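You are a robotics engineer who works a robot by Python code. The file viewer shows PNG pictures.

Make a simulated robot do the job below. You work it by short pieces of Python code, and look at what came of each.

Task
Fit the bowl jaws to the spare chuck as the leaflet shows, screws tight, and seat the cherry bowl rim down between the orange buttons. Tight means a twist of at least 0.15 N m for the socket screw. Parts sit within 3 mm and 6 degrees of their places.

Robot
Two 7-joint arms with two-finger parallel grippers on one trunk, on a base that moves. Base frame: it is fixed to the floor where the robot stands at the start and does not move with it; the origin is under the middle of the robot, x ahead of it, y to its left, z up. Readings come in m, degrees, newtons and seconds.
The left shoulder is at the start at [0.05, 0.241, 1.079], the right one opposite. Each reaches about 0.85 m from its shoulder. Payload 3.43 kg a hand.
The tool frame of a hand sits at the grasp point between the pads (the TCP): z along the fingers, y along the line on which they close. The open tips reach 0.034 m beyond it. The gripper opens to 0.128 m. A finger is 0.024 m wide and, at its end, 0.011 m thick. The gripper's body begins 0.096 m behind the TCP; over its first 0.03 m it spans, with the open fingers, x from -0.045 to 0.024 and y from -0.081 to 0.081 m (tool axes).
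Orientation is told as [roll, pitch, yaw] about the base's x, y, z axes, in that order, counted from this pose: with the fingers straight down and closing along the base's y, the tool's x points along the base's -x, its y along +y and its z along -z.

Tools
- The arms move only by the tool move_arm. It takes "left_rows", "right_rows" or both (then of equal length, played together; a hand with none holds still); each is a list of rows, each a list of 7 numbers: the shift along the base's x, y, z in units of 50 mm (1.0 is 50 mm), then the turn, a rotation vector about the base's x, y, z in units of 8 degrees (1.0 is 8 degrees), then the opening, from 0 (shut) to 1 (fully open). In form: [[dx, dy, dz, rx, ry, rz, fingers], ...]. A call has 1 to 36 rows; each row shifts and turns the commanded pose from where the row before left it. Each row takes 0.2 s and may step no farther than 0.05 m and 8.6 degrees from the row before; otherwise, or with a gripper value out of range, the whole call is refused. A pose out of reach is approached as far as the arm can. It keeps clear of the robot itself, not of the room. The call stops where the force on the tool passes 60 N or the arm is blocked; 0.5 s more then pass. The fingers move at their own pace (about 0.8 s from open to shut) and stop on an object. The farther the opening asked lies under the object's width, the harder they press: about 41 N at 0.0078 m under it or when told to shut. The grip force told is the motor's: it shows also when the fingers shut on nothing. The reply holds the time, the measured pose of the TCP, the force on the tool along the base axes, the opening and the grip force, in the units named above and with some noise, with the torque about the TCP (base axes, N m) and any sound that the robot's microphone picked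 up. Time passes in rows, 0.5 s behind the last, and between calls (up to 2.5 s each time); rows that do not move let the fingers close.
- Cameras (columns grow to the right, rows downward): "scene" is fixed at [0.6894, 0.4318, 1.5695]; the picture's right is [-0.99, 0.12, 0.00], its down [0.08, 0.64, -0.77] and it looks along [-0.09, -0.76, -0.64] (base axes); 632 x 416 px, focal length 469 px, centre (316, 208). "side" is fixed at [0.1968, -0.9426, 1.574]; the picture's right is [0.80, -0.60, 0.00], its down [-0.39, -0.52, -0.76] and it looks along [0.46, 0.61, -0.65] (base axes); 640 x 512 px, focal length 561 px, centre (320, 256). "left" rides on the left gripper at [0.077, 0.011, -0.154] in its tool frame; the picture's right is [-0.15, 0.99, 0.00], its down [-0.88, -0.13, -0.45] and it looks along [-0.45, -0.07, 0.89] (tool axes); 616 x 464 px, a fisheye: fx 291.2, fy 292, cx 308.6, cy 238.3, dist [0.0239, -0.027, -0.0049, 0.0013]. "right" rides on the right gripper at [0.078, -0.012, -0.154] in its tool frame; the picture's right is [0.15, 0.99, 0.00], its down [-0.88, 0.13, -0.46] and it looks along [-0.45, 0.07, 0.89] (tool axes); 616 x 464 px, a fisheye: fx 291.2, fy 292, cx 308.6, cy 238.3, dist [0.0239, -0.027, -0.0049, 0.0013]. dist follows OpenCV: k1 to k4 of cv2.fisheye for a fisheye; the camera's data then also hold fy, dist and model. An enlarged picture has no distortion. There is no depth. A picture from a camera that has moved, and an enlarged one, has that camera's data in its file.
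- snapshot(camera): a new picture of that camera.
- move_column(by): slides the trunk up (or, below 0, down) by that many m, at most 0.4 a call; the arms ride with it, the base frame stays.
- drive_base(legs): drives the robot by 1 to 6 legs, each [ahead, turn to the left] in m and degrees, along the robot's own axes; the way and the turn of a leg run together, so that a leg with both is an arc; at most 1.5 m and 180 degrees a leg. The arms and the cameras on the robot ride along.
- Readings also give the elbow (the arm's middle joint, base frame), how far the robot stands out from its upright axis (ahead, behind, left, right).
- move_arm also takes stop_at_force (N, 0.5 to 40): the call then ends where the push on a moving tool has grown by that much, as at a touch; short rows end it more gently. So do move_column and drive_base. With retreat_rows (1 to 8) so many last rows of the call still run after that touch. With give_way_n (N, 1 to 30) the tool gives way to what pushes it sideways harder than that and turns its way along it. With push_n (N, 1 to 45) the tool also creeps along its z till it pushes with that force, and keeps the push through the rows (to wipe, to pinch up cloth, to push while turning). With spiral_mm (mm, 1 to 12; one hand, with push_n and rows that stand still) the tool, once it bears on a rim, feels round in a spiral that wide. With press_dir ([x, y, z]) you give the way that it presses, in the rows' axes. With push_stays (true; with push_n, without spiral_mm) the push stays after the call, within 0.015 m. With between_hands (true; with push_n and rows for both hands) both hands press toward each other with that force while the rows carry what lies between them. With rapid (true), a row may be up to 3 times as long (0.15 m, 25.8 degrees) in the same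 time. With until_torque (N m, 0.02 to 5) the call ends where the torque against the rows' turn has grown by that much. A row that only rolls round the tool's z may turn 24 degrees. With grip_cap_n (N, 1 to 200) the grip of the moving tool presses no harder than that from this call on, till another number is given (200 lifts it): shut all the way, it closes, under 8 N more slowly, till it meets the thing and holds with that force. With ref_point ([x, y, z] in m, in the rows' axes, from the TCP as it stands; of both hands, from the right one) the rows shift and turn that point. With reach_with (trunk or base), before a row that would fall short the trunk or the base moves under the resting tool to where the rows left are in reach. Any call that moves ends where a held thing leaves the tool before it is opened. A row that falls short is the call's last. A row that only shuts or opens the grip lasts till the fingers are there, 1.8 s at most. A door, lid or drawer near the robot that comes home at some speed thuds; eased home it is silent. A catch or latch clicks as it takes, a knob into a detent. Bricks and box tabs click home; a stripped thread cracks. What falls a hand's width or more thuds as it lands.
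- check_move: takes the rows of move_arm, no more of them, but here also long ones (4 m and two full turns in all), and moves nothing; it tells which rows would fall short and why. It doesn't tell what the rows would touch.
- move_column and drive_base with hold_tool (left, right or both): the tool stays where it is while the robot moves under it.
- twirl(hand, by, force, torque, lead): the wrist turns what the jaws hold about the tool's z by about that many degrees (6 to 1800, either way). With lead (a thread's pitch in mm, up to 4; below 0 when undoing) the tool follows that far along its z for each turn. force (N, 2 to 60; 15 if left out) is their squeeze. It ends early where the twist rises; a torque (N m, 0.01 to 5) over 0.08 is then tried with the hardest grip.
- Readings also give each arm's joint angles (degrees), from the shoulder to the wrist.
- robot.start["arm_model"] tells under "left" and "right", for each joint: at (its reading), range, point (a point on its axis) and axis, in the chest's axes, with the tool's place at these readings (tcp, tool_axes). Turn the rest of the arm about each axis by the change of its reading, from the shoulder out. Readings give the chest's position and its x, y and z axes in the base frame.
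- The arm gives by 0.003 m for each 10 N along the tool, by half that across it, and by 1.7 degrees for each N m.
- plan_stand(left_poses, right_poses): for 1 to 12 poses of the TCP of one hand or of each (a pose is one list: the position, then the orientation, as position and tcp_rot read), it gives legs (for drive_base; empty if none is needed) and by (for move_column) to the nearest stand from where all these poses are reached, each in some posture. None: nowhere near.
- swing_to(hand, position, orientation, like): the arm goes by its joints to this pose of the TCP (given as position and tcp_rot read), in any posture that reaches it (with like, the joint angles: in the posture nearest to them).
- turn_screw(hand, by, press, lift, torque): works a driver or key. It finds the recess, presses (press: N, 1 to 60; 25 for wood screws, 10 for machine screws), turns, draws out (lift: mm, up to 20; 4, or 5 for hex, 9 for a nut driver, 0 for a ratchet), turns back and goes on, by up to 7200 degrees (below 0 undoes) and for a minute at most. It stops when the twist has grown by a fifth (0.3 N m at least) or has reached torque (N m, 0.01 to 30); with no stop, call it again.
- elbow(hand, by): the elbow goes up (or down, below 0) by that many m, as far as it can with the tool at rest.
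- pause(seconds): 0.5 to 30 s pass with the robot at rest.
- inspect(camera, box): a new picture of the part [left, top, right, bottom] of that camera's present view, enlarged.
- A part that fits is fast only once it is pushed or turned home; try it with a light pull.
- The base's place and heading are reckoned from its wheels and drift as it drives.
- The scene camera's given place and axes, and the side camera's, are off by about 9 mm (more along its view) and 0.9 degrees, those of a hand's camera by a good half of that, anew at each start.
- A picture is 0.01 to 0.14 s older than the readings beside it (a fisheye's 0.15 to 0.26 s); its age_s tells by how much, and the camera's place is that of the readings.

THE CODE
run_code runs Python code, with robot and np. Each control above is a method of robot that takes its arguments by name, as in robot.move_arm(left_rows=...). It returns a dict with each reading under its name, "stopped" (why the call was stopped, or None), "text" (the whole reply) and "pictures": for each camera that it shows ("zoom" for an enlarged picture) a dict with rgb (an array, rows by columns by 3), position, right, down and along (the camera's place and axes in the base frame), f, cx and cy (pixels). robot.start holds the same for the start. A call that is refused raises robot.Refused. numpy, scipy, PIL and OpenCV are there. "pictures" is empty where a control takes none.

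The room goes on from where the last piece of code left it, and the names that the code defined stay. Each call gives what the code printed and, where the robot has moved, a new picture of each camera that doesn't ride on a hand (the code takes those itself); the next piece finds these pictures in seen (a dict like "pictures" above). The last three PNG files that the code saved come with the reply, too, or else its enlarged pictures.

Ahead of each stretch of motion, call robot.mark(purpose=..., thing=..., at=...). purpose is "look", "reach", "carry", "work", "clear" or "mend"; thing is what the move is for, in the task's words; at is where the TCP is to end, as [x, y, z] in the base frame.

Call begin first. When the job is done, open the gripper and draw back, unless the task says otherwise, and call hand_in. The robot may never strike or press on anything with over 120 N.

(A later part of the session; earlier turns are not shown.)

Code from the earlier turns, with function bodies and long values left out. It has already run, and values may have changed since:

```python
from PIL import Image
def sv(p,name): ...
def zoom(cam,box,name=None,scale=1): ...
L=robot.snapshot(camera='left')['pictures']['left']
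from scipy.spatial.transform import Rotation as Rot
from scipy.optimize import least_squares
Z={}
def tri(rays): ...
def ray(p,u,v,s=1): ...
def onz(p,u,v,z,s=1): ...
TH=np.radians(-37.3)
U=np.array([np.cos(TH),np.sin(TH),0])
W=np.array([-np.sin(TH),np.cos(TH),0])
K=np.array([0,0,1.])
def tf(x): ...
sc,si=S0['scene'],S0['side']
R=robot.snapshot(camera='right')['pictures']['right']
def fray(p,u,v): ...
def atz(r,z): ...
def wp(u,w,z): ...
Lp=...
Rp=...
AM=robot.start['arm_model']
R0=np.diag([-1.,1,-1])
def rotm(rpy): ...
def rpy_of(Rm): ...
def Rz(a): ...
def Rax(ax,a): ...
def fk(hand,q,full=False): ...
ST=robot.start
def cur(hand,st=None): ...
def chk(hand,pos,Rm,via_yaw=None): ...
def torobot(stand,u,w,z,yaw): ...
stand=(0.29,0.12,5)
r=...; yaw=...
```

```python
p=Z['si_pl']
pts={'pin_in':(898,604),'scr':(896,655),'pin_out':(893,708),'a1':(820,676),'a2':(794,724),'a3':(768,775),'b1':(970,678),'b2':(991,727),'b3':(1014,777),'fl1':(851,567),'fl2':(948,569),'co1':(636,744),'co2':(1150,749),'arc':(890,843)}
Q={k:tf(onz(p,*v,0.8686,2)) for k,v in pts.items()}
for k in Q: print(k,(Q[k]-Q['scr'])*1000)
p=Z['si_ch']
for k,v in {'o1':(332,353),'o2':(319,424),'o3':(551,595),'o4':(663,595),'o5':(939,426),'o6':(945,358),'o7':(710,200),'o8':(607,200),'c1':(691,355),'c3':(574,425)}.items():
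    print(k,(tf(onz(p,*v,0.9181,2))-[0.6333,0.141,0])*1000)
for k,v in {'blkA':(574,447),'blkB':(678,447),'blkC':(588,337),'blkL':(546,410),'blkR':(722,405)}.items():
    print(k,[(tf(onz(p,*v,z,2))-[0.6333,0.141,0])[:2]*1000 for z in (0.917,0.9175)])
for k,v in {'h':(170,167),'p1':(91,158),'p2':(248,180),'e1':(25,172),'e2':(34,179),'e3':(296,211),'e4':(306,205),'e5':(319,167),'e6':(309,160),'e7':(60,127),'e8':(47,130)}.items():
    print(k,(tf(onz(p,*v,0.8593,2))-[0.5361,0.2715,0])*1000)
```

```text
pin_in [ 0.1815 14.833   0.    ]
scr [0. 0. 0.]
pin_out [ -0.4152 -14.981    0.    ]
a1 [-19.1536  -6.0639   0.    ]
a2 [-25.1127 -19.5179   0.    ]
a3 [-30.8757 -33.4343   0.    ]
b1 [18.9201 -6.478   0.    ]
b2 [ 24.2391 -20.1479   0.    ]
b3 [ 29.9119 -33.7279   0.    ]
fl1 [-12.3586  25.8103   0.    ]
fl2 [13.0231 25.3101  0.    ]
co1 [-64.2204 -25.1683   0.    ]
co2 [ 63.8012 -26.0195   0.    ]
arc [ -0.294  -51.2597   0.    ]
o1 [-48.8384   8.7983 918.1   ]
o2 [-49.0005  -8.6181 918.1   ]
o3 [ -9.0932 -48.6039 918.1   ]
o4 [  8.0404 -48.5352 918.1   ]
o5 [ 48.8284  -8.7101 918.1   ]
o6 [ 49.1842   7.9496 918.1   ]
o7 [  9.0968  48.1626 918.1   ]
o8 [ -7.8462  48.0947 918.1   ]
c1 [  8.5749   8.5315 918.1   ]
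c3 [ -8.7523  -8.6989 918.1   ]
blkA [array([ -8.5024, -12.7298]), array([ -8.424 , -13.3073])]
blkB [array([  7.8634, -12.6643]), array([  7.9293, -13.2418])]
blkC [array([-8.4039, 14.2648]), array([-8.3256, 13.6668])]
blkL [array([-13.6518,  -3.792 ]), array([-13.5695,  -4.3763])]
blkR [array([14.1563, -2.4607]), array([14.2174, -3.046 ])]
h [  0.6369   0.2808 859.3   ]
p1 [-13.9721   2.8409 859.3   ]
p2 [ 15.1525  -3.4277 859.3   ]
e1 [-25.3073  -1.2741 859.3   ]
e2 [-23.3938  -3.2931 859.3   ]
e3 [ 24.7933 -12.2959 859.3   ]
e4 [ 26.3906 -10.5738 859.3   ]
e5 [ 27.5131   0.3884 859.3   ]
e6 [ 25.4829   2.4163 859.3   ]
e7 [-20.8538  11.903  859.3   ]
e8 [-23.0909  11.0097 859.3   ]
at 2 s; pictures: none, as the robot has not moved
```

```python
from scipy.ndimage import map_coordinates, gaussian_filter
from PIL import ImageDraw
PAR={}   # all parameters, by name
for c in ('scene','side','left','right'): PAR['cam_'+c]=np.zeros(6)
EPOCH=0
def mkview(cam,p):
    return dict(cam=cam,pos=np.array(p['position'],float),Rc=np.array([p['right'],p['down'],p['along']],float).T,f=p['f'],cx=p['cx'],cy=p['cy'],rgb=p['rgb'],epoch=EPOCH,raw={k:v for k,v in p.items() if k!='rgb'},extra=None)
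def orth(M):
    u,s,vt=np.linalg.svd(M); return u@vt
def campose(v,P=None):
    P=P or PAR
    c=P['cam_'+v['cam']]
    if 'Ro' not in v: v['Ro']=orth(v['Rc'])
    pos=v['pos']+v['Ro']@c[:3]; Rm=v['Ro']@Rot.from_rotvec(c[3:]).as_matrix()
    if v['extra'] is not None:
        e=P[v['extra']]; pos=pos+e[:3]; Rm=Rot.from_rotvec(e[3:]).as_matrix()@Rm
    key='odo%d'%(v['epoch'] if v['cam'] in('left','right') else 0)
    if key in P:
        o=P[key]; Rr=Rot.from_rotvec(o[3:]).as_matrix(); c0=np.array([0.59,-0.27,0.9]); pos=Rr@(pos-c0)+c0+o[:3]; Rm=Rr@Rm
    return pos,Rm
def proj(v,X,P=None):
    pos,Rm=campose(v,P); Y=(np.atleast_2d(X)-pos)@Rm
    return np.c_[v['cx']+v['f']*Y[:,0]/Y[:,2],v['cy']+v['f']*Y[:,1]/Y[:,2]]
def vray(v,u,w,s=1):
    pos,Rm=campose(v); d=Rm@np.array([(u/s-v['cx'])/v['f'],(w/s-v['cy'])/v['f'],1]); return pos,d/np.linalg.norm(d)
FULL={}
def snap(cam):
    FULL[cam]=mkview(cam,robot.snapshot(camera=cam)['pictures'][cam]); return FULL[cam]
def fullpx(v,X):
    pos,Rm=campose(v); Y=(np.atleast_2d(X)-pos)@Rm; r=v['raw']
    if r.get('model')=='fisheye':
        rr=np.hypot(Y[:,0],Y[:,1]); t=np.arctan2(rr,Y[:,2]); k=r['dist']; td=t*(1+k[0]*t**2+k[1]*t**4+k[2]*t**6+k[3]*t**8)
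        return np.c_[r['cx']+r['f']*td*Y[:,0]/rr,r['cy']+r['fy']*td*Y[:,1]/rr]
    return np.c_[v['cx']+v['f']*Y[:,0]/Y[:,2],v['cy']+v['f']*Y[:,1]/Y[:,2]]
def look(cam,X,rad,fresh=False,minpx=None):
    if fresh or cam not in FULL or cam in('left','right'): snap(cam)
    v=FULL[cam]; c=fullpx(v,X)[0]; h=v['f']*rad/np.linalg.norm(X-v['pos'])
    H,Wd=v['rgb'].shape[:2]
    h=max(h,minpx or (40 if cam=='scene' else 45))
    box=[max(0,c[0]-h),max(0,c[1]-h),min(Wd,c[0]+h),min(H,c[1]+h)]
    return mkview(cam,robot.inspect(camera=cam,box=[int(round(b)) for b in box])['pictures']['zoom'])
# curves: functions of P giving (N,3) points and (N,3) tangents
def seg(a,b,n,m=0.08):
    a=np.array(a,float);b=np.array(b,float);t=np.linspace(m,1-m,n)[:,None]
    return a+(b-a)*t,np.repeat(((b-a)/np.linalg.norm(b-a))[None],n,0)
def arc(c,r,a0,a1,n):
    t=np.radians(np.linspace(a0,a1,n,endpoint=(a1-a0<359.9)))
    return np.array(c,float)+r*np.c_[np.cos(t),np.sin(t),0*t],np.c_[-np.sin(t),np.cos(t),0*t]
def cat(L): return np.vstack([l[0] for l in L]),np.vstack([l[1] for l in L])
def posem(q):  # x y z yaw tiltx tilty (rad)
    return np.array(q[:3]),Rot.from_rotvec([q[4],q[5],0]).as_matrix()@Rot.from_rotvec([0,0,q[3]]).as_matrix()
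def place(q,c):
    t,Rm=posem(q); return c[0]@Rm.T+t,c[1]@Rm.T
def rotc(c,a): Rm=Rz(a); return c[0]@Rm.T,c[1]@Rm.T
PAR['chuckd']=np.array([0.0087,0.050])
def chuck_local(P):
    h,Rr=P['chuckd']; e=np.sqrt(Rr*Rr-h*h); a=np.degrees(np.arcsin(h/Rr))
    q=cat([seg([h,h,0],[e,h,0],12),seg([h,h,0],[h,e,0],12),arc([0,0,0],Rr,a+3,90-a-3,16)])
    return cat([rotc(q,90*i) for i in range(4)])
# plate: origin at screw hole, top face; +x outward
PAR['plated']=np.array([0.015,0.040,0.050,0.065,0.080,np.radians(22.5),0.092,0.014,0.0008,0.0027,0.0043,0.0032])
def plate_holes(P):
    pin,rs,r1,r2,r3,an,Ro,ri,g,hp,hs,hb=P['plated']
    H=[([-pin,0,0],hp),([0,0,0],hs),([pin,0,0],hp)]
    for s in(1,-1):
        for r in(r1,r2,r3): H.append(([r*np.cos(an)-rs,s*r*np.sin(an),0],hb))
    return H
def plate_local(P):
    pin,rs,r1,r2,r3,an,Ro,ri,g,hp,hs,hb=P['plated']
    L=[arc(c,r,0,360,12) for c,r in plate_holes(P)]
    d=g*np.sqrt(2); a=45-np.degrees(np.arcsin(g/Ro))
    for s in(1,-1): L.append(seg([ri-rs,s*(ri-d),0],[Ro*np.cos(np.radians(a))-rs,s*Ro*np.sin(np.radians(a)),0],16))
    L.append(seg([ri-rs,-(ri-d),0],[ri-rs,ri-d,0],6,0.15)); L.append(arc([-rs,0,0],Ro,-a+2,a-2,24))
    return cat(L)
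PAR['slided']=np.array([0.026,0.008,0.0033])
def slide_local(P):
    l,h,r=P['slided']; c=0.003
    return cat([seg([-l+c,h,0],[l-c,h,0],16,0.03),seg([-l+c,-h,0],[l-c,-h,0],16,0.03),seg([l,-h+c,0],[l,h-c,0],5,0.1),seg([-l,-h+c,0],[-l,h-c,0],5,0.1),arc([0,0,0],r,0,360,12)])
PAR['blockd']=np.array([0.063,0.086])
def block_local(P):
    a,b=P['blockd']
    return cat([seg([-a,b,0],[a,b,0],16),seg([-a,-b,0],[a,-b,0],16),seg([a,-b,0],[a,b,0],16),seg([-a,-b,0],[-a,b,0],16)])
def obj(name,local): return lambda P: place(P[name],local(P))
def measure(v,fn,k=4,minc=3.0,mask=None,sig=0.7):
    X,T=fn(PAR); p=proj(v,X); t=proj(v,X+T*1e-4)-p; t/=np.linalg.norm(t,axis=1)[:,None]; n=np.c_[-t[:,1],t[:,0]]
    if v.get('sig')!=sig: v['im']=gaussian_filter(v['rgb'].astype(float),(sig,sig,0)); v['sig']=sig
    im=v['im']; H,Wd=im.shape[:2]
    s=np.arange(-k-1,k+1.01,0.25); a=np.array([-1,0,1.])
    G=p[:,None,None,:]+n[:,None,None,:]*s[None,:,None,None]+t[:,None,None,:]*a[None,None,:,None]-0.5
    prof=np.stack([map_coordinates(im[...,c],[G[...,1],G[...,0]],order=1,mode='nearest') for c in range(3)],-1).mean(2)
    g=np.linalg.norm(prof[:,4:]-prof[:,:-4],axis=-1)/np.sqrt(3); sg=s[2:-2]
    wgt=np.exp(-0.5*(sg/(1.2*k))**2)
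    j=np.argmax(g*wgt,1); ok=(j>1)&(j<len(sg)-2)&(g[np.arange(len(j)),j]>minc)&(p[:,0]>k+3)&(p[:,0]<Wd-k-3)&(p[:,1]>k+3)&(p[:,1]<H-k-3)
    off=np.zeros(len(j))
    for i in np.where(ok)[0]:
        lo=max(0,j[i]-4);hi=min(len(sg),j[i]+5); w_=np.clip(g[i,lo:hi]-0.6*g[i,j[i]],0,None); off[i]=(w_*sg[lo:hi]).sum()/w_.sum()
    if mask is not None: ok&=mask(X,p)
    idx=np.where(ok)[0]
    return dict(v=v,fn=fn,idx=idx,m=(p+n*off[:,None])[idx],n=n[idx],s=0.5)
def ptobs(v,fn,uv,s=1.0):
    return dict(v=v,fn=lambda P:(np.array([fn(P),fn(P)]),None),idx=np.array([0,1]),m=np.array([uv,uv],float),n=np.eye(2),s=s)
def resid(o,P): return ((proj(o['v'],o['fn'](P)[0][o['idx']],P)-o['m'])*o['n']).sum(1)
def solve(obs,free,prior=None,extra=None,cov=False,apply=True):
    # free: {name: indices or None}; prior: {name:(mean,sigma)}
    fr=[(k,np.arange(len(PAR[k])) if i is None else np.array(i)) for k,i in free.items()]
    x0=np.concatenate([PAR[k][i] for k,i in fr])
    def mk(x):
        P=dict(PAR); j=0
        for k,i in fr: a=P[k].copy(); a[i]=x[j:j+len(i)]; P[k]=a; j+=len(i)
        return P
    def f(x):
        P=mk(x); R_=[]
        for o in obs:
            if len(o['idx'])==0: continue
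            r=resid(o,P)/o['s']; R_.append(o.get('w',1)*np.sign(r)*np.sqrt(4*np.log1p(r*r/4)))
        for k,(m,s) in (prior or {}).items(): R_.append((P[k]-m)/s)
        if extra: R_.append(extra(P))
        return np.concatenate(R_)
    def jac(x):
        f0=f(x); J=np.empty((len(f0),len(x)))
        for i in range(len(x)): y=x.copy(); y[i]+=1e-6; J[:,i]=(f(y)-f0)/1e-6
        return J
    r=least_squares(f,x0,jac=jac,x_scale=1e-3,max_nfev=15,method='trf',ftol=1e-4)
    P=mk(r.x)
    if apply:
        for k,i in fr: PAR[k]=P[k]
    if cov:
        sd=np.sqrt(np.diag(np.linalg.pinv(r.jac.T@r.jac))); j=0; D={}
        for k,i in fr: D[k]=sd[j:j+len(i)]; j+=len(i)
        return P,D
    return P
def draw(v,fns=(),obs=(),s=2,gain=1.0):
    im=Image.fromarray(np.clip(v['rgb'].astype(float)*gain,0,255).astype(np.uint8)); im=im.resize((int(im.width*s),int(im.height*s)),Image.LANCZOS); d=ImageDraw.Draw(im)
    for fn in fns:
        for x,y in proj(v,fn(PAR)[0])*s: d.ellipse([x-1.2,y-1.2,x+1.2,y+1.2],fill=(255,0,0))
    for o in obs:
        for x,y in o['m']*s: d.ellipse([x-1,y-1,x+1,y+1],fill=(0,255,255))
    return im
def rms(o):
    r=resid(o,PAR); return (len(r),round(float(np.median(np.abs(r))*1.48),2)) if len(r) else (0,0)
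def TP(u,w,z,yaw): x=wp(u,w,z); return np.array([x[0],x[1],z,TH+np.radians(yaw),0,0])
PAR['chuck']=TP(0.6333,0.141,0.9181,0)
PAR['pA']=TP(0.5714,-0.054,0.8655,-90);PAR['pB']=TP(0.5614,-0.19,0.8675,-90);PAR['pC']=TP(0.7061,-0.1915,0.8686,-90);PAR['pD']=TP(0.7387,-0.0569,0.865,0)
PAR['pD'][4:6]=(W*np.radians(11))[:2]
PAR['s1']=TP(0.5361,0.2715,0.8593,-11);PAR['s2']=TP(0.5633,0.4268,0.8568,-13);PAR['s3']=TP(0.6518,0.0061,0.8647,-9);PAR['s4']=TP(0.9641,0.0077,0.866,-28)
PAR['block']=TP(0.677,0.385,0.8545,-0.5)
F={'chuck':obj('chuck',chuck_local),'block':obj('block',block_local)}
for k in 'ABCD': F['p'+k]=obj('p'+k,plate_local)
for k in '1234': F['s'+k]=obj('s'+k,slide_local)
V0={}
for cam in('scene','side'):
    snap(cam)
    for k,rad in [('chuck',0.07),('block',0.11),('pA',0.075),('pB',0.075),('pC',0.075),('pD',0.075),('s1',0.04),('s2',0.04),('s3',0.04),('s4',0.04)]:
        if cam=='scene' and k=='s4': continue
        V0[cam,k]=look(cam,PAR[k][:3],rad)
for k,rad in [('chuck',0.07),('pA',0.075),('pB',0.075),('s1',0.04)]: V0['right',k]=look('right',PAR[k][:3],rad)
def sheet(ims,name,cols=3,w=520):
    ims=[im.resize((w,int(im.height*w/im.width)),Image.LANCZOS) for im in ims]; h=max(i.height for i in ims); rows=(len(ims)+cols-1)//cols
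    S=Image.new('RGB',(w*cols,h*rows))
    for i,im in enumerate(ims): S.paste(im,((i%cols)*w,(i//cols)*h))
    S.save(name)
for cam,nm in(('scene','a.png'),('side','b.png'),('right','c.png')):
    sheet([draw(v,[F[k]],s=1) for (c,k),v in V0.items() if c==cam],nm,cols=3 if cam!='right' else 2)
```

```text
at 2 s; pictures: a.png, b.png, c.png
```

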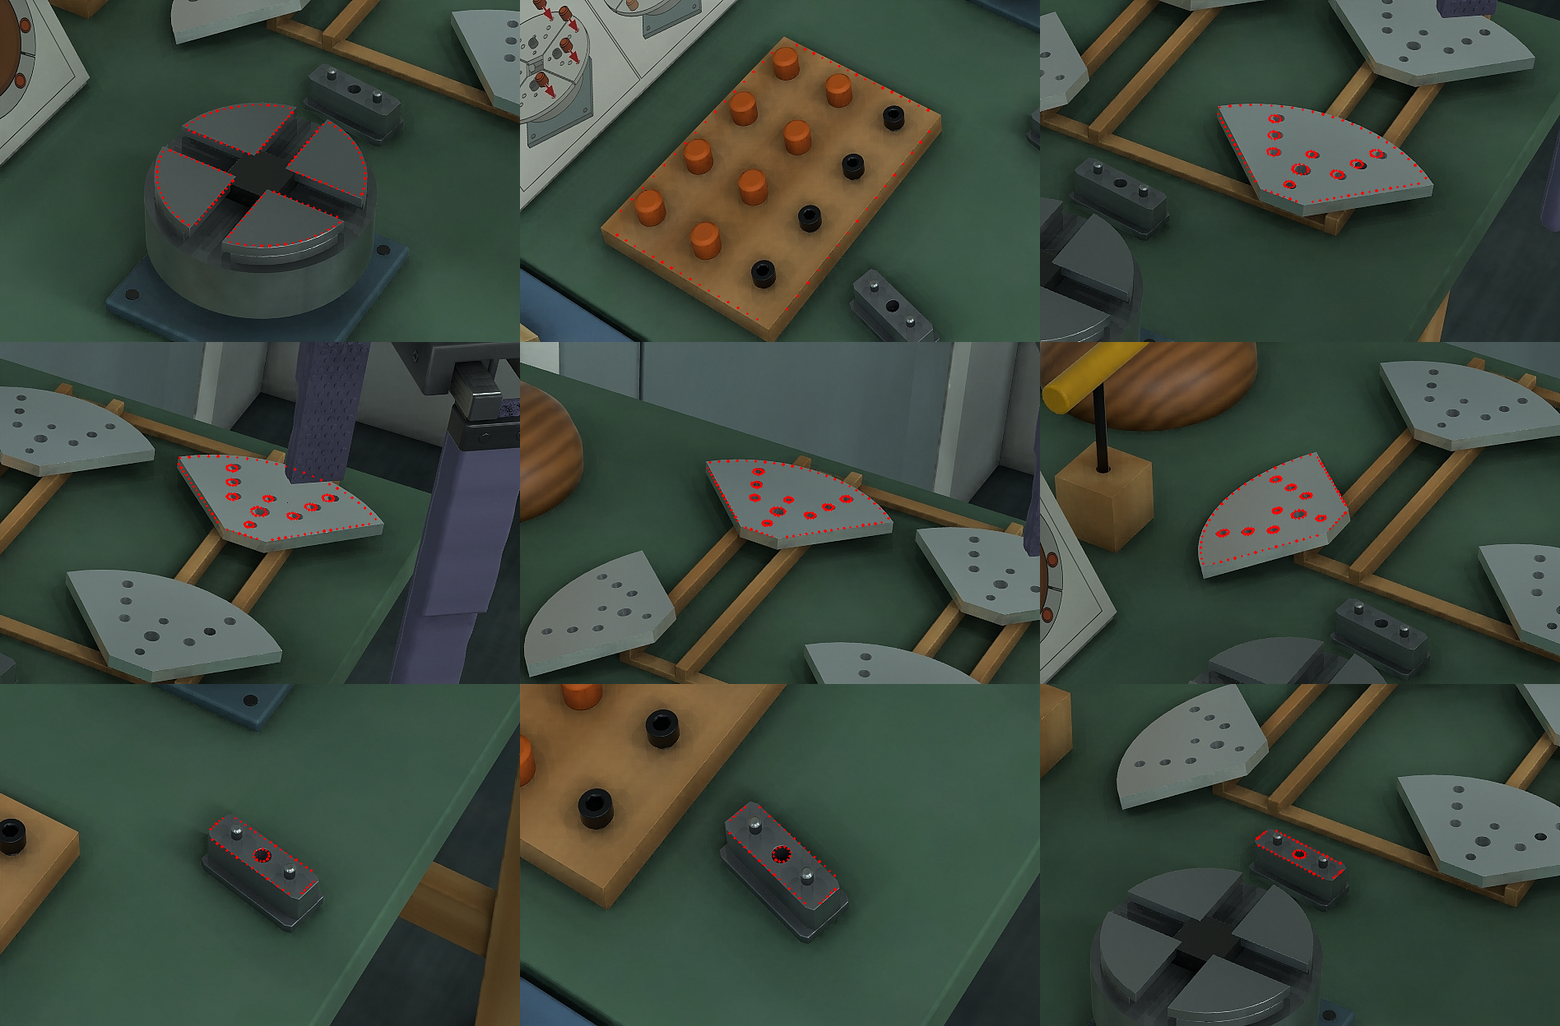

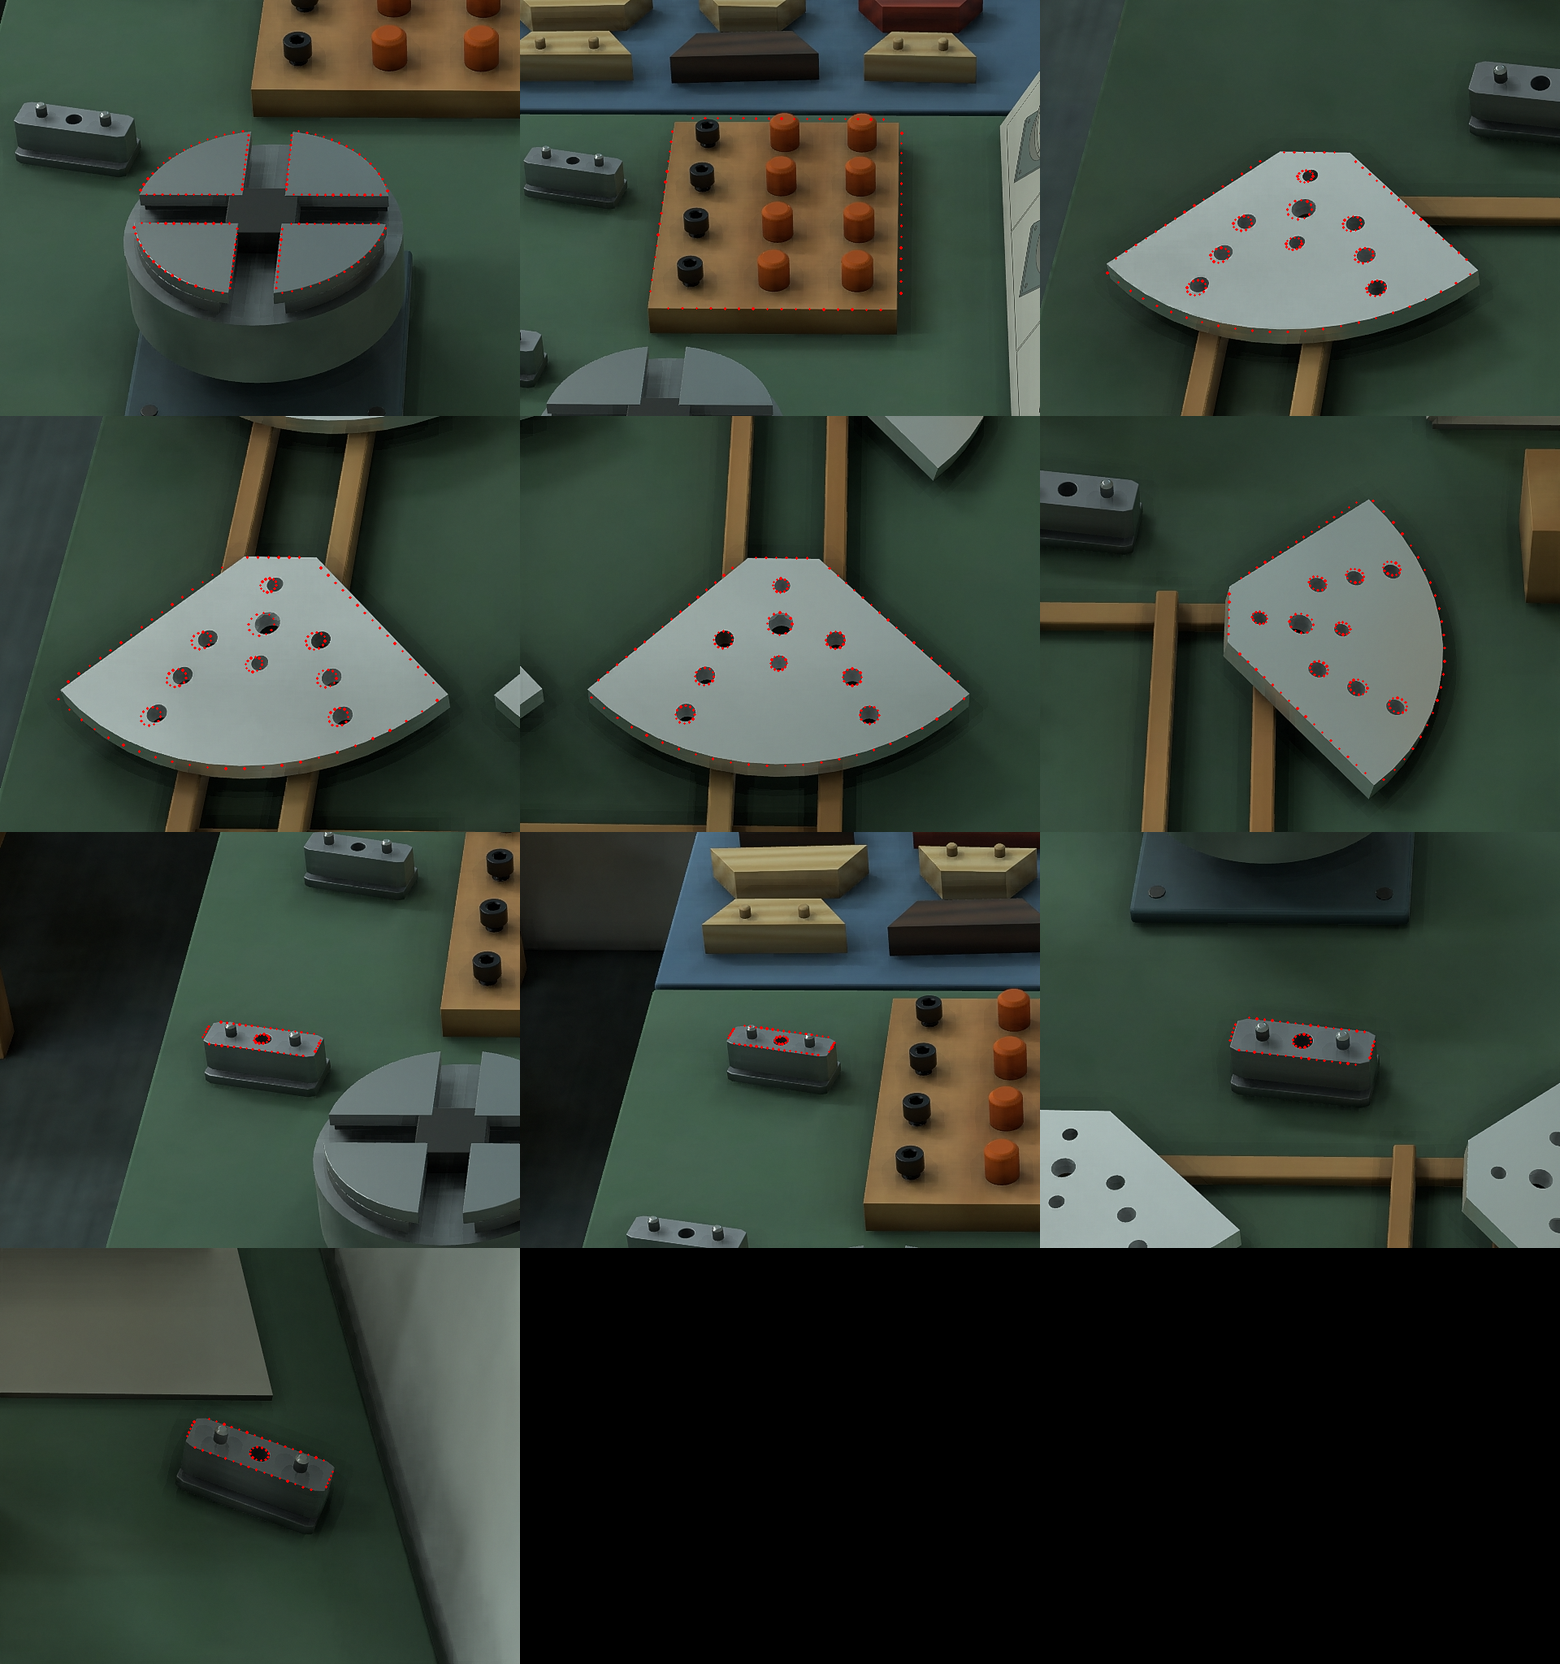

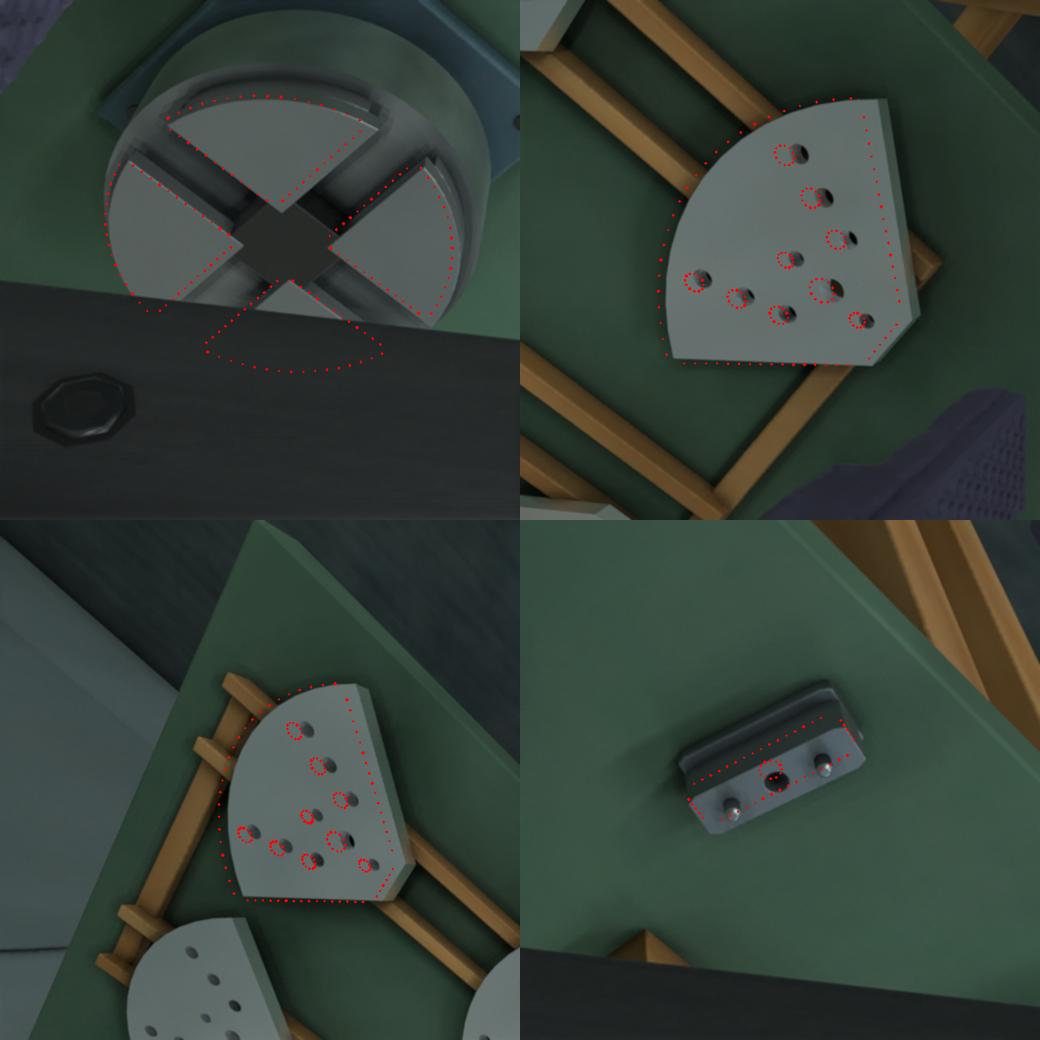

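```python
def coarse(v,fn,rng=25,mask=None):
    X,T=fn(PAR); p=proj(v,X); t=proj(v,X+T*1e-4)-p; t/=np.linalg.norm(t,axis=1)[:,None]; n=np.c_[-t[:,1],t[:,0]]
    if mask is not None: m=mask(X,p); p=p[m]; n=n[m]
    im=gaussian_filter(np.sqrt(v['rgb'].astype(float)),(1.3,1.3,0)); gy,gx=np.gradient(im,axis=(0,1)); H,Wd=im.shape[:2]
    d=np.arange(-rng,rng+1); best=np.zeros((len(d),len(d)))
    for pi,ni in zip(p,n):
        xs=np.clip(int(pi[0])+d,0,Wd-1); ys=np.clip(int(pi[1])+d,0,H-1)
        g=np.linalg.norm(gx[np.ix_(ys,xs)]*ni[0]+gy[np.ix_(ys,xs)]*ni[1],axis=-1); best+=np.minimum(g,0.6)
    j=np.unravel_index(np.argmax(best),best.shape); return np.array([d[j[1]],d[j[0]]],float)
def acquire(v,name,local,rng=25,mask=None,ks=(5,3,2),tilt=0.01,minc=2.0):
    PAR['tmp']=PAR[name].copy(); fn=obj('tmp',local)
    if rng:
        sh=coarse(v,fn,rng,mask); pos,Rm=campose(v); dep=(PAR['tmp'][:3]-pos)@Rm[:,2]
        PAR['tmp'][:3]+=Rm[:,:2]@sh*dep/v['f']
    q0=PAR['tmp'].copy()
    for k in ks:
        o=measure(v,fn,k,minc=minc,mask=mask)
        if len(o['idx'])<6: break
        solve([o],{'tmp':None},{'tmp':(q0,np.array([.005,.005,.005,.05,tilt,tilt]))})
    o=measure(v,fn,ks[-1],minc=minc,mask=mask); o['own']=PAR['tmp'].copy(); o['ownrms']=rms(o); o['fn']=obj(name,local); o['name']=name; o['local']=local
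    return o
LOC={'chuck':chuck_local,'block':block_local}
for k in 'ABCD': LOC['p'+k]=plate_local
for k in '1234': LOC['s'+k]=slide_local
def handmask(v):
    def m(X,p):
        pos,Rm=campose(v); Y=(X-pos)@Rm
        return Y[:,1]/Y[:,2]<0.235+ (0.13 if v['cam']=='right' else -0.13)*Y[:,0]/Y[:,2]*1.0+0.02
    return m
PAR['blockd']=np.array([0.0625,0.085])
def sigcam(c): return np.array([.006,.006,.012,.011,.011,.011]) if c in('scene','side') else np.array([.003,.003,.006,.006,.006,.006])
def levels(P):
    s=np.array([P['s'+k][2] for k in '1234']); p=np.array([P['p'+k][2] for k in 'ABC'])
    return np.r_[(s-s.mean())/1e-4,(p-p.mean())/1e-4]
import time
for it in range(3):
    t0=time.time()
    O0={key:acquire(v,key[1],LOC[key[1]],rng=25 if it==0 else 4,mask=handmask(v) if key[0]=='right' else None) for key,v in V0.items()}
    free={k:[0,1,2,3] for k in LOC}; free['pD']=None
    free.update({'cam_scene':None,'cam_side':None,'cam_right':None,'chuckd':None,'plated':None,'slided':None,'blockd':None})
    prior={'cam_'+c:(np.zeros(6),sigcam(c)) for c in('scene','side','right')}
    P,D=solve(list(O0.values()),free,prior,levels,cov=True)
    print(time.time()-t0,{k:(o['ownrms'],rms(o)[1]) for k,o in O0.items()})
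for k in free:
    if k in LOC: print(k,tf(PAR[k][:3]),np.degrees(PAR[k][3]-TH),np.degrees(PAR[k][4:]))
    else: print(k,PAR[k]*1000,D[k]*1000)
```

```text
28.04390001296997 {('scene', 'chuck'): ((159, 0.79), 0.19), ('scene', 'block'): ((54, 0.13), 0.07), ('scene', 'pA'): ((170, 0.15), 0.1), ('scene', 'pB'): ((165, 0.15), 0.11), ('scene', 'pC'): ((170, 0.15), 0.13), ('scene', 'pD'): ((165, 0.15), 0.11), ('scene', 's1'): ((54, 0.14), 0.1), ('scene', 's2'): ((54, 0.12), 0.11), ('scene', 's3'): ((54, 0.23), 0.18), ('side', 'chuck'): ((160, 0.52), 0.21), ('side', 'block'): ((63, 0.18), 0.17), ('side', 'pA'): ((170, 0.21), 0.14), ('side', 'pB'): ((170, 0.27), 0.16), ('side', 'pC'): ((170, 0.28), 0.19), ('side', 'pD'): ((170, 0.22), 0.16), ('side', 's1'): ((54, 0.19), 0.12), ('side', 's2'): ((54, 0.11), 0.15), ('side', 's3'): ((54, 0.12), 0.11), ('side', 's4'): ((54, 0.18), 0.16), ('right', 'chuck'): ((94, 0.93), 0.36), ('right', 'pA'): ((163, 0.28), 0.25), ('right', 'pB'): ((169, 0.28), 0.31), ('right', 's1'): ((54, 0.08), 0.14)}
15.329164266586304 {('scene', 'chuck'): ((159, 0.2), 0.16), ('scene', 'block'): ((64, 0.05), 0.04), ('scene', 'pA'): ((170, 0.1), 0.1), ('scene', 'pB'): ((165, 0.1), 0.1), ('scene', 'pC'): ((170, 0.13), 0.13), ('scene', 'pD'): ((165, 0.11), 0.12), ('scene', 's1'): ((54, 0.05), 0.08), ('scene', 's2'): ((54, 0.07), 0.09), ('scene', 's3'): ((54, 0.13), 0.18), ('side', 'chuck'): ((160, 0.18), 0.22), ('side', 'block'): ((63, 0.18), 0.15), ('side', 'pA'): ((170, 0.14), 0.15), ('side', 'pB'): ((170, 0.17), 0.16), ('side', 'pC'): ((170, 0.18), 0.18), ('side', 'pD'): ((170, 0.17), 0.17), ('side', 's1'): ((54, 0.13), 0.13), ('side', 's2'): ((54, 0.09), 0.16), ('side', 's3'): ((54, 0.04), 0.1), ('side', 's4'): ((54, 0.13), 0.15), ('right', 'chuck'): ((95, 0.42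), 0.41), ('right', 'pA'): ((164, 0.16), 0.24), ('right', 'pB'): ((169, 0.24), 0.3), ('right', 's1'): ((54, 0.06), 0.15)}
7.6627936363220215 {('scene', 'chuck'): ((159, 0.19), 0.16), ('scene', 'block'): ((64, 0.05), 0.04), ('scene', 'pA'): ((170, 0.1), 0.1), ('scene', 'pB'): ((165, 0.1), 0.1), ('scene', 'pC'): ((170, 0.13), 0.13), ('scene', 'pD'): ((165, 0.11), 0.12), ('scene', 's1'): ((54, 0.05), 0.07), ('scene', 's2'): ((54, 0.07), 0.09), ('scene', 's3'): ((54, 0.13), 0.18), ('side', 'chuck'): ((160, 0.18), 0.22), ('side', 'block'): ((63, 0.18), 0.15), ('side', 'pA'): ((170, 0.14), 0.15), ('side', 'pB'): ((170, 0.16), 0.17), ('side', 'pC'): ((170, 0.18), 0.18), ('side', 'pD'): ((170, 0.16), 0.17), ('side', 's1'): ((54, 0.14), 0.13), ('side', 's2'): ((54, 0.09), 0.16), ('side', 's3'): ((54, 0.04), 0.1), ('side', 's4'): ((54, 0.13), 0.15), ('right', 'chuck'): ((95, 0.4), 0.41), ('right', 'pA'): ((164, 0.19), 0.25), ('right', 'pB'): ((169, 0.25), 0.3), ('right', 's1'): ((54, 0.05), 0.15)}
chuck [0.6346 0.1532 0.912 ] -1.000158294649222 [0. 0.]
block [0.6796 0.3972 0.8514] -0.9964924068312929 [0. 0.]
pA [ 0.571  -0.0435  0.8557] -91.60648062621786 [0. 0.]
pB [ 0.5604 -0.1822  0.8557] -91.0182931096893 [0. 0.]
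pC [ 0.7072 -0.1848  0.8556] -91.026178960562 [0. 0.]
pD [ 0.7407 -0.0483  0.8539] -1.1185923716736843 [7.2674 9.2654]
s1 [0.5369 0.2849 0.8556] -12.896416355012247 [0. 0.]
s2 [0.565  0.4401 0.8556] -14.846683253231559 [0. 0.]
s3 [0.6526 0.0165 0.8555] -8.459781396895625 [0. 0.]
s4 [0.9719 0.0154 0.8556] -28.24376793684155 [0. 0.]
cam_scene [-10.7236   5.0094   0.8331  -6.5333   4.0365   3.9717] [4.0557 3.7055 7.2546 0.3309 2.8257 2.4015]
cam_side [ 3.7035  5.2348 -9.3346  7.4888 -0.2993  8.5816] [4.1402 3.3216 7.74   0.2664 2.8215 2.4051]
cam_right [5.4948 6.3167 6.5351 6.0431 2.9726 2.0852] [2.5651 2.4638 3.979  0.5767 1.7312 3.2955]
chuckd [ 8.5686 50.9572] [0.0735 0.4327]
plated [ 15.3025  40.823   51.0321  66.3267  81.6312 392.6227  93.8303  14.2475   0.9706   2.7426   4.2737   3.2515] [0.1312 0.3618 0.4438 0.5712 0.6994 0.5899 0.8018 0.1612 0.0741 0.0264 0.0407 0.0283]
slided [26.457   8.1378  3.6778] [0.2255 0.0703 0.0371]
blockd [63.2437 86.6242] [0.5376 0.7364]
at 2 s; pictures: none, as the robot has not moved
```

```python
sc_=PAR['plated'][4]/0.080
for k in('chuckd','slided','blockd'): PAR[k]=PAR[k]/sc_
a=PAR['plated']/sc_; a[5]=np.radians(22.5); a[:5]=[.015,.04,.05,.065,.08]; a[6:8]=[.092,.014]; PAR['plated']=a
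PAR['chuckd']=np.array([.0084,.05]); PAR['slided'][:2]=[.026,.008]; PAR['blockd']=np.array([.062,.085])
print(PAR['plated'],PAR['slided'])
free={k:[0,1,2,3] for k in LOC}; free['pD']=None
free.update({'cam_scene':None,'cam_side':None,'cam_right':None})
# start from a scaled copy
c0=PAR['chuck'][:3].copy()
for k in LOC: PAR[k][:3]=c0+(PAR[k][:3]-c0)/sc_
for c,key in(('scene',('scene','chuck')),('side',('side','chuck')),('right',('right','chuck'))):
    v=V0[key]; pos,_=campose(v); PAR['cam_'+c][:3]=v['Ro'].T@(c0+(pos-c0)/sc_-v['pos'])
P,D=solve(list(O0.values()),free,prior,levels,cov=True)
print({k:rms(o)[1] for k,o in O0.items()})
TH=PAR['chuck'][3]; U=np.array([np.cos(TH),np.sin(TH),0]); W=np.array([-np.sin(TH),np.cos(TH),0]); print(np.degrees(TH))
for k in free:
    if k in LOC: print(k,tf(PAR[k][:3]),np.degrees(PAR[k][3]-TH),np.degrees(PAR[k][4:]))
    else: print(k,PAR[k]*1000,D[k]*1000)
ZV={k:mkview('scene' if k[:2]=='sc' else 'side' if k[:2]=='si' else 'right',p) for k,p in Z.items()}
def T2(*obs):
    x,e=tri([vray(ZV[n],u,v,2) for n,u,v in obs]); return tf(x),round(e[0]*2000,2)
print('blk bottom',T2(('sc_bl',803,257),('si_bl',616,750)))
print('keyhole',T2(('sc_bowl',532,587),('si_key',263,559)))
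print('key ends',T2(('sc_bowl',406,405),('si_key',276,142)),T2(('sc_bowl',620,228),('si_key',311,450)))
print('keyblock',T2(('sc_bowl',560,658),('si_key',152,481)),T2(('sc_bowl',657,567),('si_key',165,634)),T2(('sc_bowl',663,709),('si_key',154,771)))
print('bowl foot',T2(('sc_bowl',639,120),('si_bowl',667,319)))
print('scr',T2(('sc_bl',700,218),('si_bl',709,586)),T2(('sc_bl',420,554),('si_bl',750,263)))
print('btn',T2(('sc_bl',467,94),('si_bl',1102,574)),T2(('sc_bl',294,475),('si_bl',931,250)))
print('ledge',T2(('sc_ch',879,455),('si_ch',356,886)))
zt=PAR['s1'][2]-0.024
for uv in [(940,30),(1050,440),(1210,1000)]: print('table back',tf(atz(vray(ZV['si_key'],*uv,2),zt)))
print('corner',tf(atz(vray(ZV['sc_pl'],198,68,2),zt)),tf(atz(vray(ZV['sc_pl'],5,215,2),zt)))
print('front',tf(atz(vray(ZV['si_bl'],163,240,2),zt)),tf(atz(vray(ZV['si_pl'],2,810,2),zt)))
for a,b in [((220,90),(465,194)),((42,194),(428,79)),((284,207),(358,316)),((150,337),(350,184))]:
    x,e=tri([vray(FULL['scene'],*a),vray(FULL['side'],*b)]); print('leaf',tf(x),e[0])
v=look('side',wp(1.02,0.02,0.85),0.06); draw(v,gain=2.2).save('a.png'); ZV['si_w']=v
v=look('scene',wp(1.02,0.48,0.85),0.15); draw(v,gain=1.8).save('b.png'); ZV['sc_w']=v
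```

```text
[0.015  0.04   0.05   0.065  0.08   0.3927 0.092  0.014  0.001  0.0027 0.0042 0.0032] [0.026  0.008  0.0036]
{('scene', 'chuck'): 0.17, ('scene', 'block'): 0.12, ('scene', 'pA'): 0.09, ('scene', 'pB'): 0.11, ('scene', 'pC'): 0.13, ('scene', 'pD'): 0.13, ('scene', 's1'): 0.1, ('scene', 's2'): 0.11, ('scene', 's3'): 0.14, ('side', 'chuck'): 0.24, ('side', 'block'): 0.19, ('side', 'pA'): 0.14, ('side', 'pB'): 0.16, ('side', 'pC'): 0.17, ('side', 'pD'): 0.16, ('side', 's1'): 0.16, ('side', 's2'): 0.15, ('side', 's3'): 0.17, ('side', 's4'): 0.19, ('right', 'chuck'): 0.4, ('right', 'pA'): 0.27, ('right', 'pB'): 0.33, ('right', 's1'): 0.23}
-37.92237302545694
chuck [0.6303 0.1646 0.9161] 0.0 [0. 0.]
block [0.6702 0.4046 0.8568] 0.00167227996920557 [0. 0.]
pA [ 0.5713 -0.0294  0.8609] -90.60521919639854 [0. 0.]
pB [ 0.5633 -0.1656  0.8609] -90.01881174911817 [0. 0.]
pC [ 0.7073 -0.1656  0.8608] -90.02608210841274 [0. 0.]
pD [ 0.7378 -0.0312  0.8592] -0.12198886851954091 [7.212 9.291]
s1 [0.5323 0.2921 0.8609] -11.886156714908157 [0. 0.]
s2 [0.5572 0.4447 0.8609] -13.843681690032449 [0. 0.]
s3 [0.6504 0.0308 0.8607] -7.452609284695806 [0. 0.]
s4 [0.9634 0.0353 0.8608] -27.243092186655684 [0. 0.]
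cam_scene [-5.928   6.05   12.5288 -6.6373 -0.9784 -0.259 ] [3.6585 3.4705 3.0199 0.3283 2.8452 2.4173]
cam_side [ 4.4156 -1.362  11.9322  7.5901 -5.2272  4.3076] [3.5528 2.9895 3.6318 0.264  2.8408 2.4213]
cam_right [ 6.7442 10.3539 11.1344  5.7827  6.0342 -3.8434] [2.5194 2.3997 3.8725 0.5509 1.7401 3.317 ]
blk bottom (array([0.6083, 0.3203, 0.841 ]), np.float64(0.06))
keyhole (array([0.8405, 0.0145, 0.8801]), np.float64(0.14))
key ends (array([0.8405, 0.0547, 0.9517]), np.float64(0.63)) (array([ 0.8404, -0.0249,  0.9515]), np.float64(0.1))
keyblock (array([0.8201, 0.0337, 0.881 ]), np.float64(0.32)) (array([ 0.8204, -0.0053,  0.8807]), np.float64(0.34)) (array([ 0.8206, -0.0055,  0.8411]), np.float64(0.15))
bowl foot (array([ 0.9112, -0.1356,  0.8992]), np.float64(0.01))
scr (array([0.6283, 0.3415, 0.8691]), np.float64(0.13)) (array([0.6282, 0.4674, 0.8693]), np.float64(0.21))
btn (array([0.7121, 0.3417, 0.8723]), np.float64(0.56)) (array([0.67  , 0.4677, 0.8726]), np.float64(0.77))
ledge (array([0.5854, 0.1197, 0.8495]), np.float64(0.21))
table back [1.0156 0.2188 0.8369]
table back [1.0142 0.0889 0.8369]
table back [ 1.0144 -0.0548  0.8369]
corner [ 1.0167 -0.2667  0.8369] [ 1.0177 -0.1138  0.8369]
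front [0.4792 0.5271 0.8369] [ 0.4797 -0.1977  0.8369]
leaf [0.9381 0.082  1.1029] 0.0003531773489906569
leaf [0.9389 0.4997 1.1052] 0.0007374101564609508
leaf [0.7893 0.0817 0.8428] 0.0011954782289689055
leaf [0.7864 0.503  0.8488] 0.00010055847169265939
at 2 s; pictures: a.png, b.png
```

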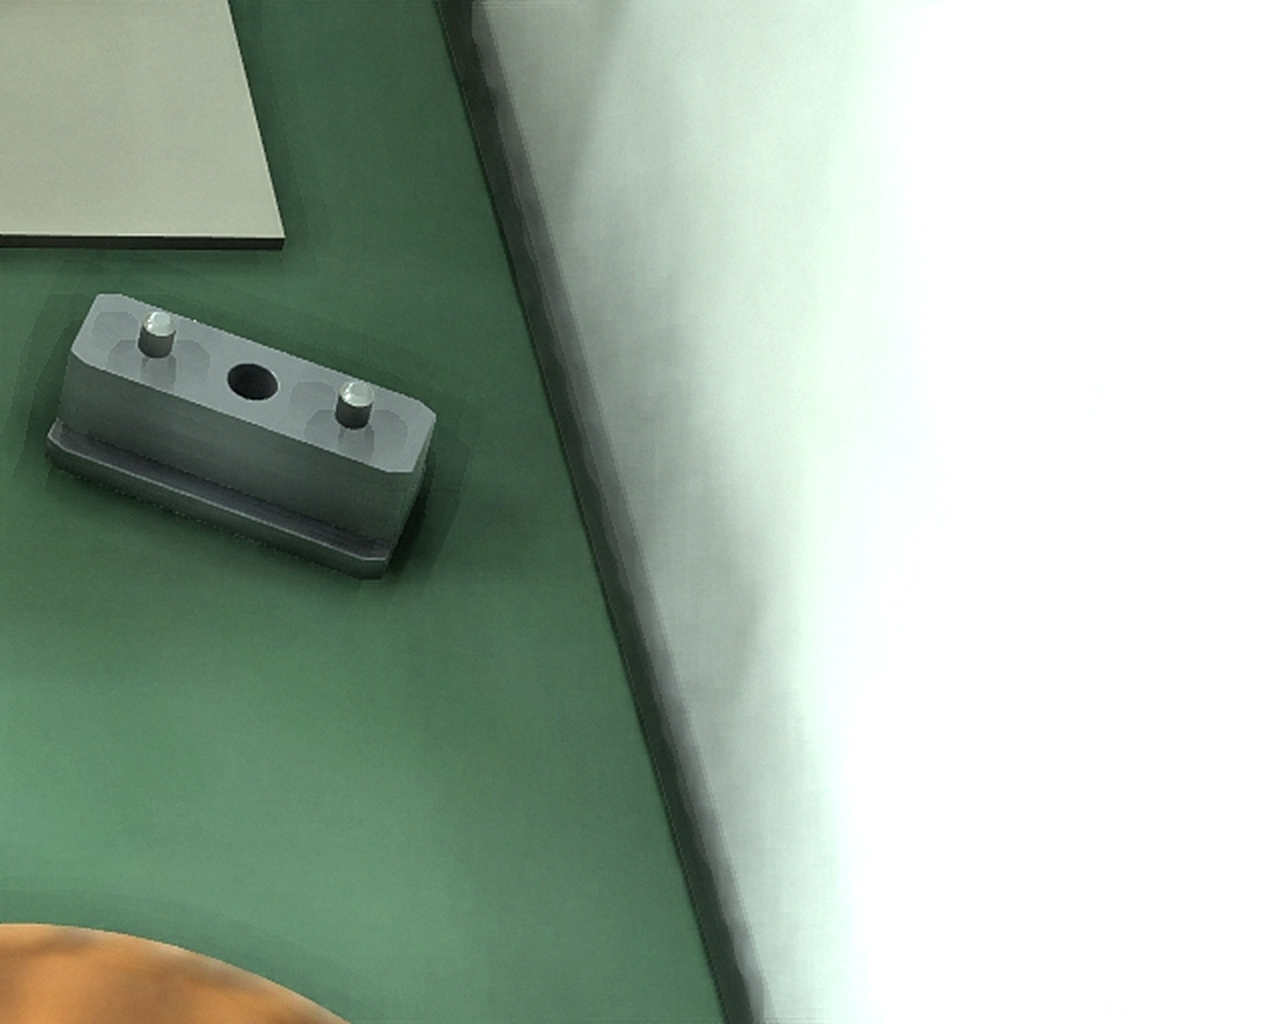

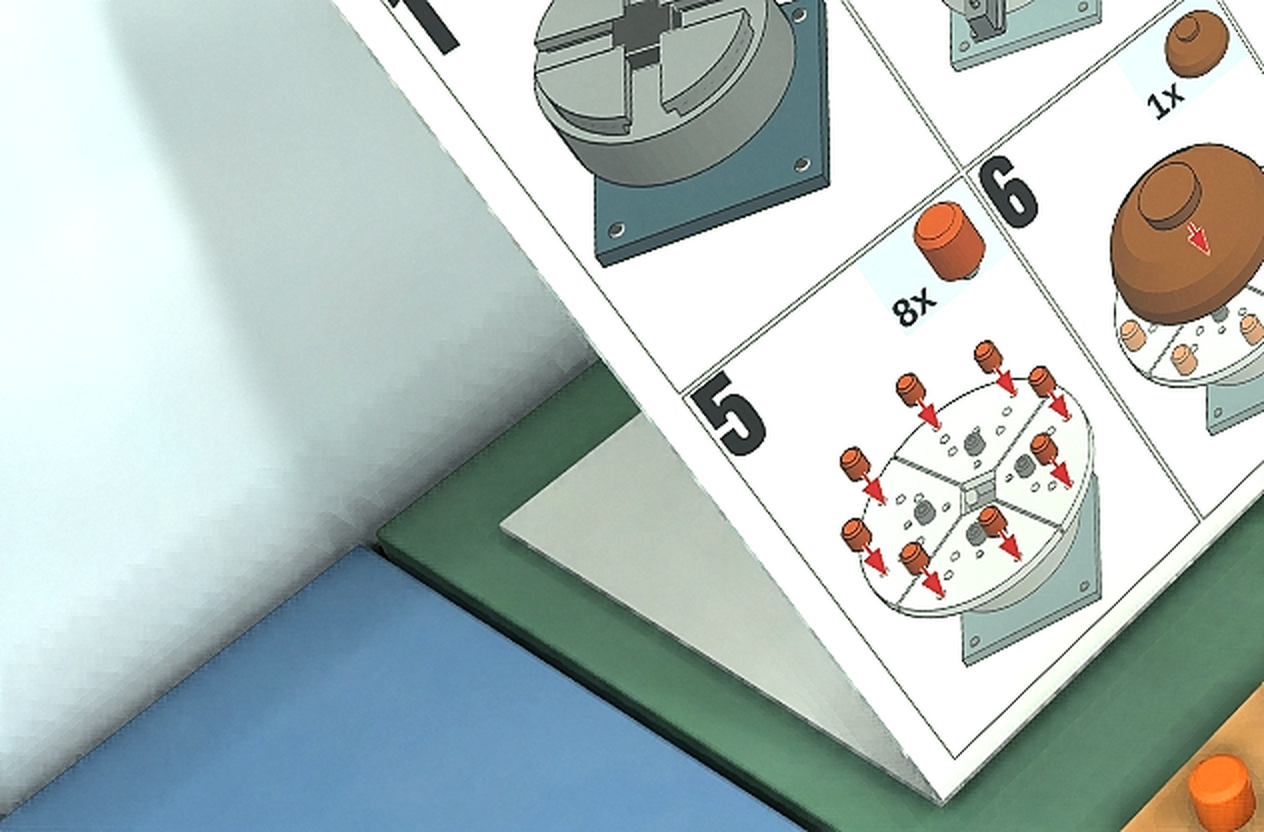

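```python
def tool2w(hand,pl,st=None):
    p,Rm=cur(hand,st); return p+np.array(pl)@Rm.T
def fing_pts(g,st,hand):
    L_=[]
    for s in(1,-1):
        L_+= [seg([-.012,s*g/2,.034],[.012,s*g/2,.034],8,0),seg([.012,s*g/2,.034],[.012,s*g/2,0],8,0),seg([-.012,s*g/2,.034],[-.012,s*g/2,0],8,0),seg([.012,s*g/2,.034],[.012,s*(g/2+.011),.034],4,0)]
    c=cat(L_); p,Rm=cur(hand,st); return c[0]@Rm.T+p,c[1]@Rm.T
ims=[];FV={}
for h in('right','left'):
    for s in(-1,1):
        v=look(h,tool2w(h,[0,s*0.066,0.01]),0.035); FV[h,s]=v
        ims.append(draw(v,[lambda P:fing_pts(0.128,ST,h)],s=1.5,gain=2))
sheet(ims,'a.png',cols=2,w=800)
ims=[]
for cam,h,pl in(('scene','right',[0,0.07,0.01]),('scene','right',[0,-0.064,0.01]),('side','right',[0,-0.07,0.01]),('side','left',[0,-0.07,0.01])):
    v=look(cam,tool2w(h,pl),0.04); FV[cam,h,np.sign(pl[1])]=v; ims.append(draw(v,[lambda P:fing_pts(0.128,ST,h)],s=1.5,gain=2))
sheet(ims,'b.png',cols=2,w=800)
```

```text
at 2 s; pictures: a.png, b.png
```

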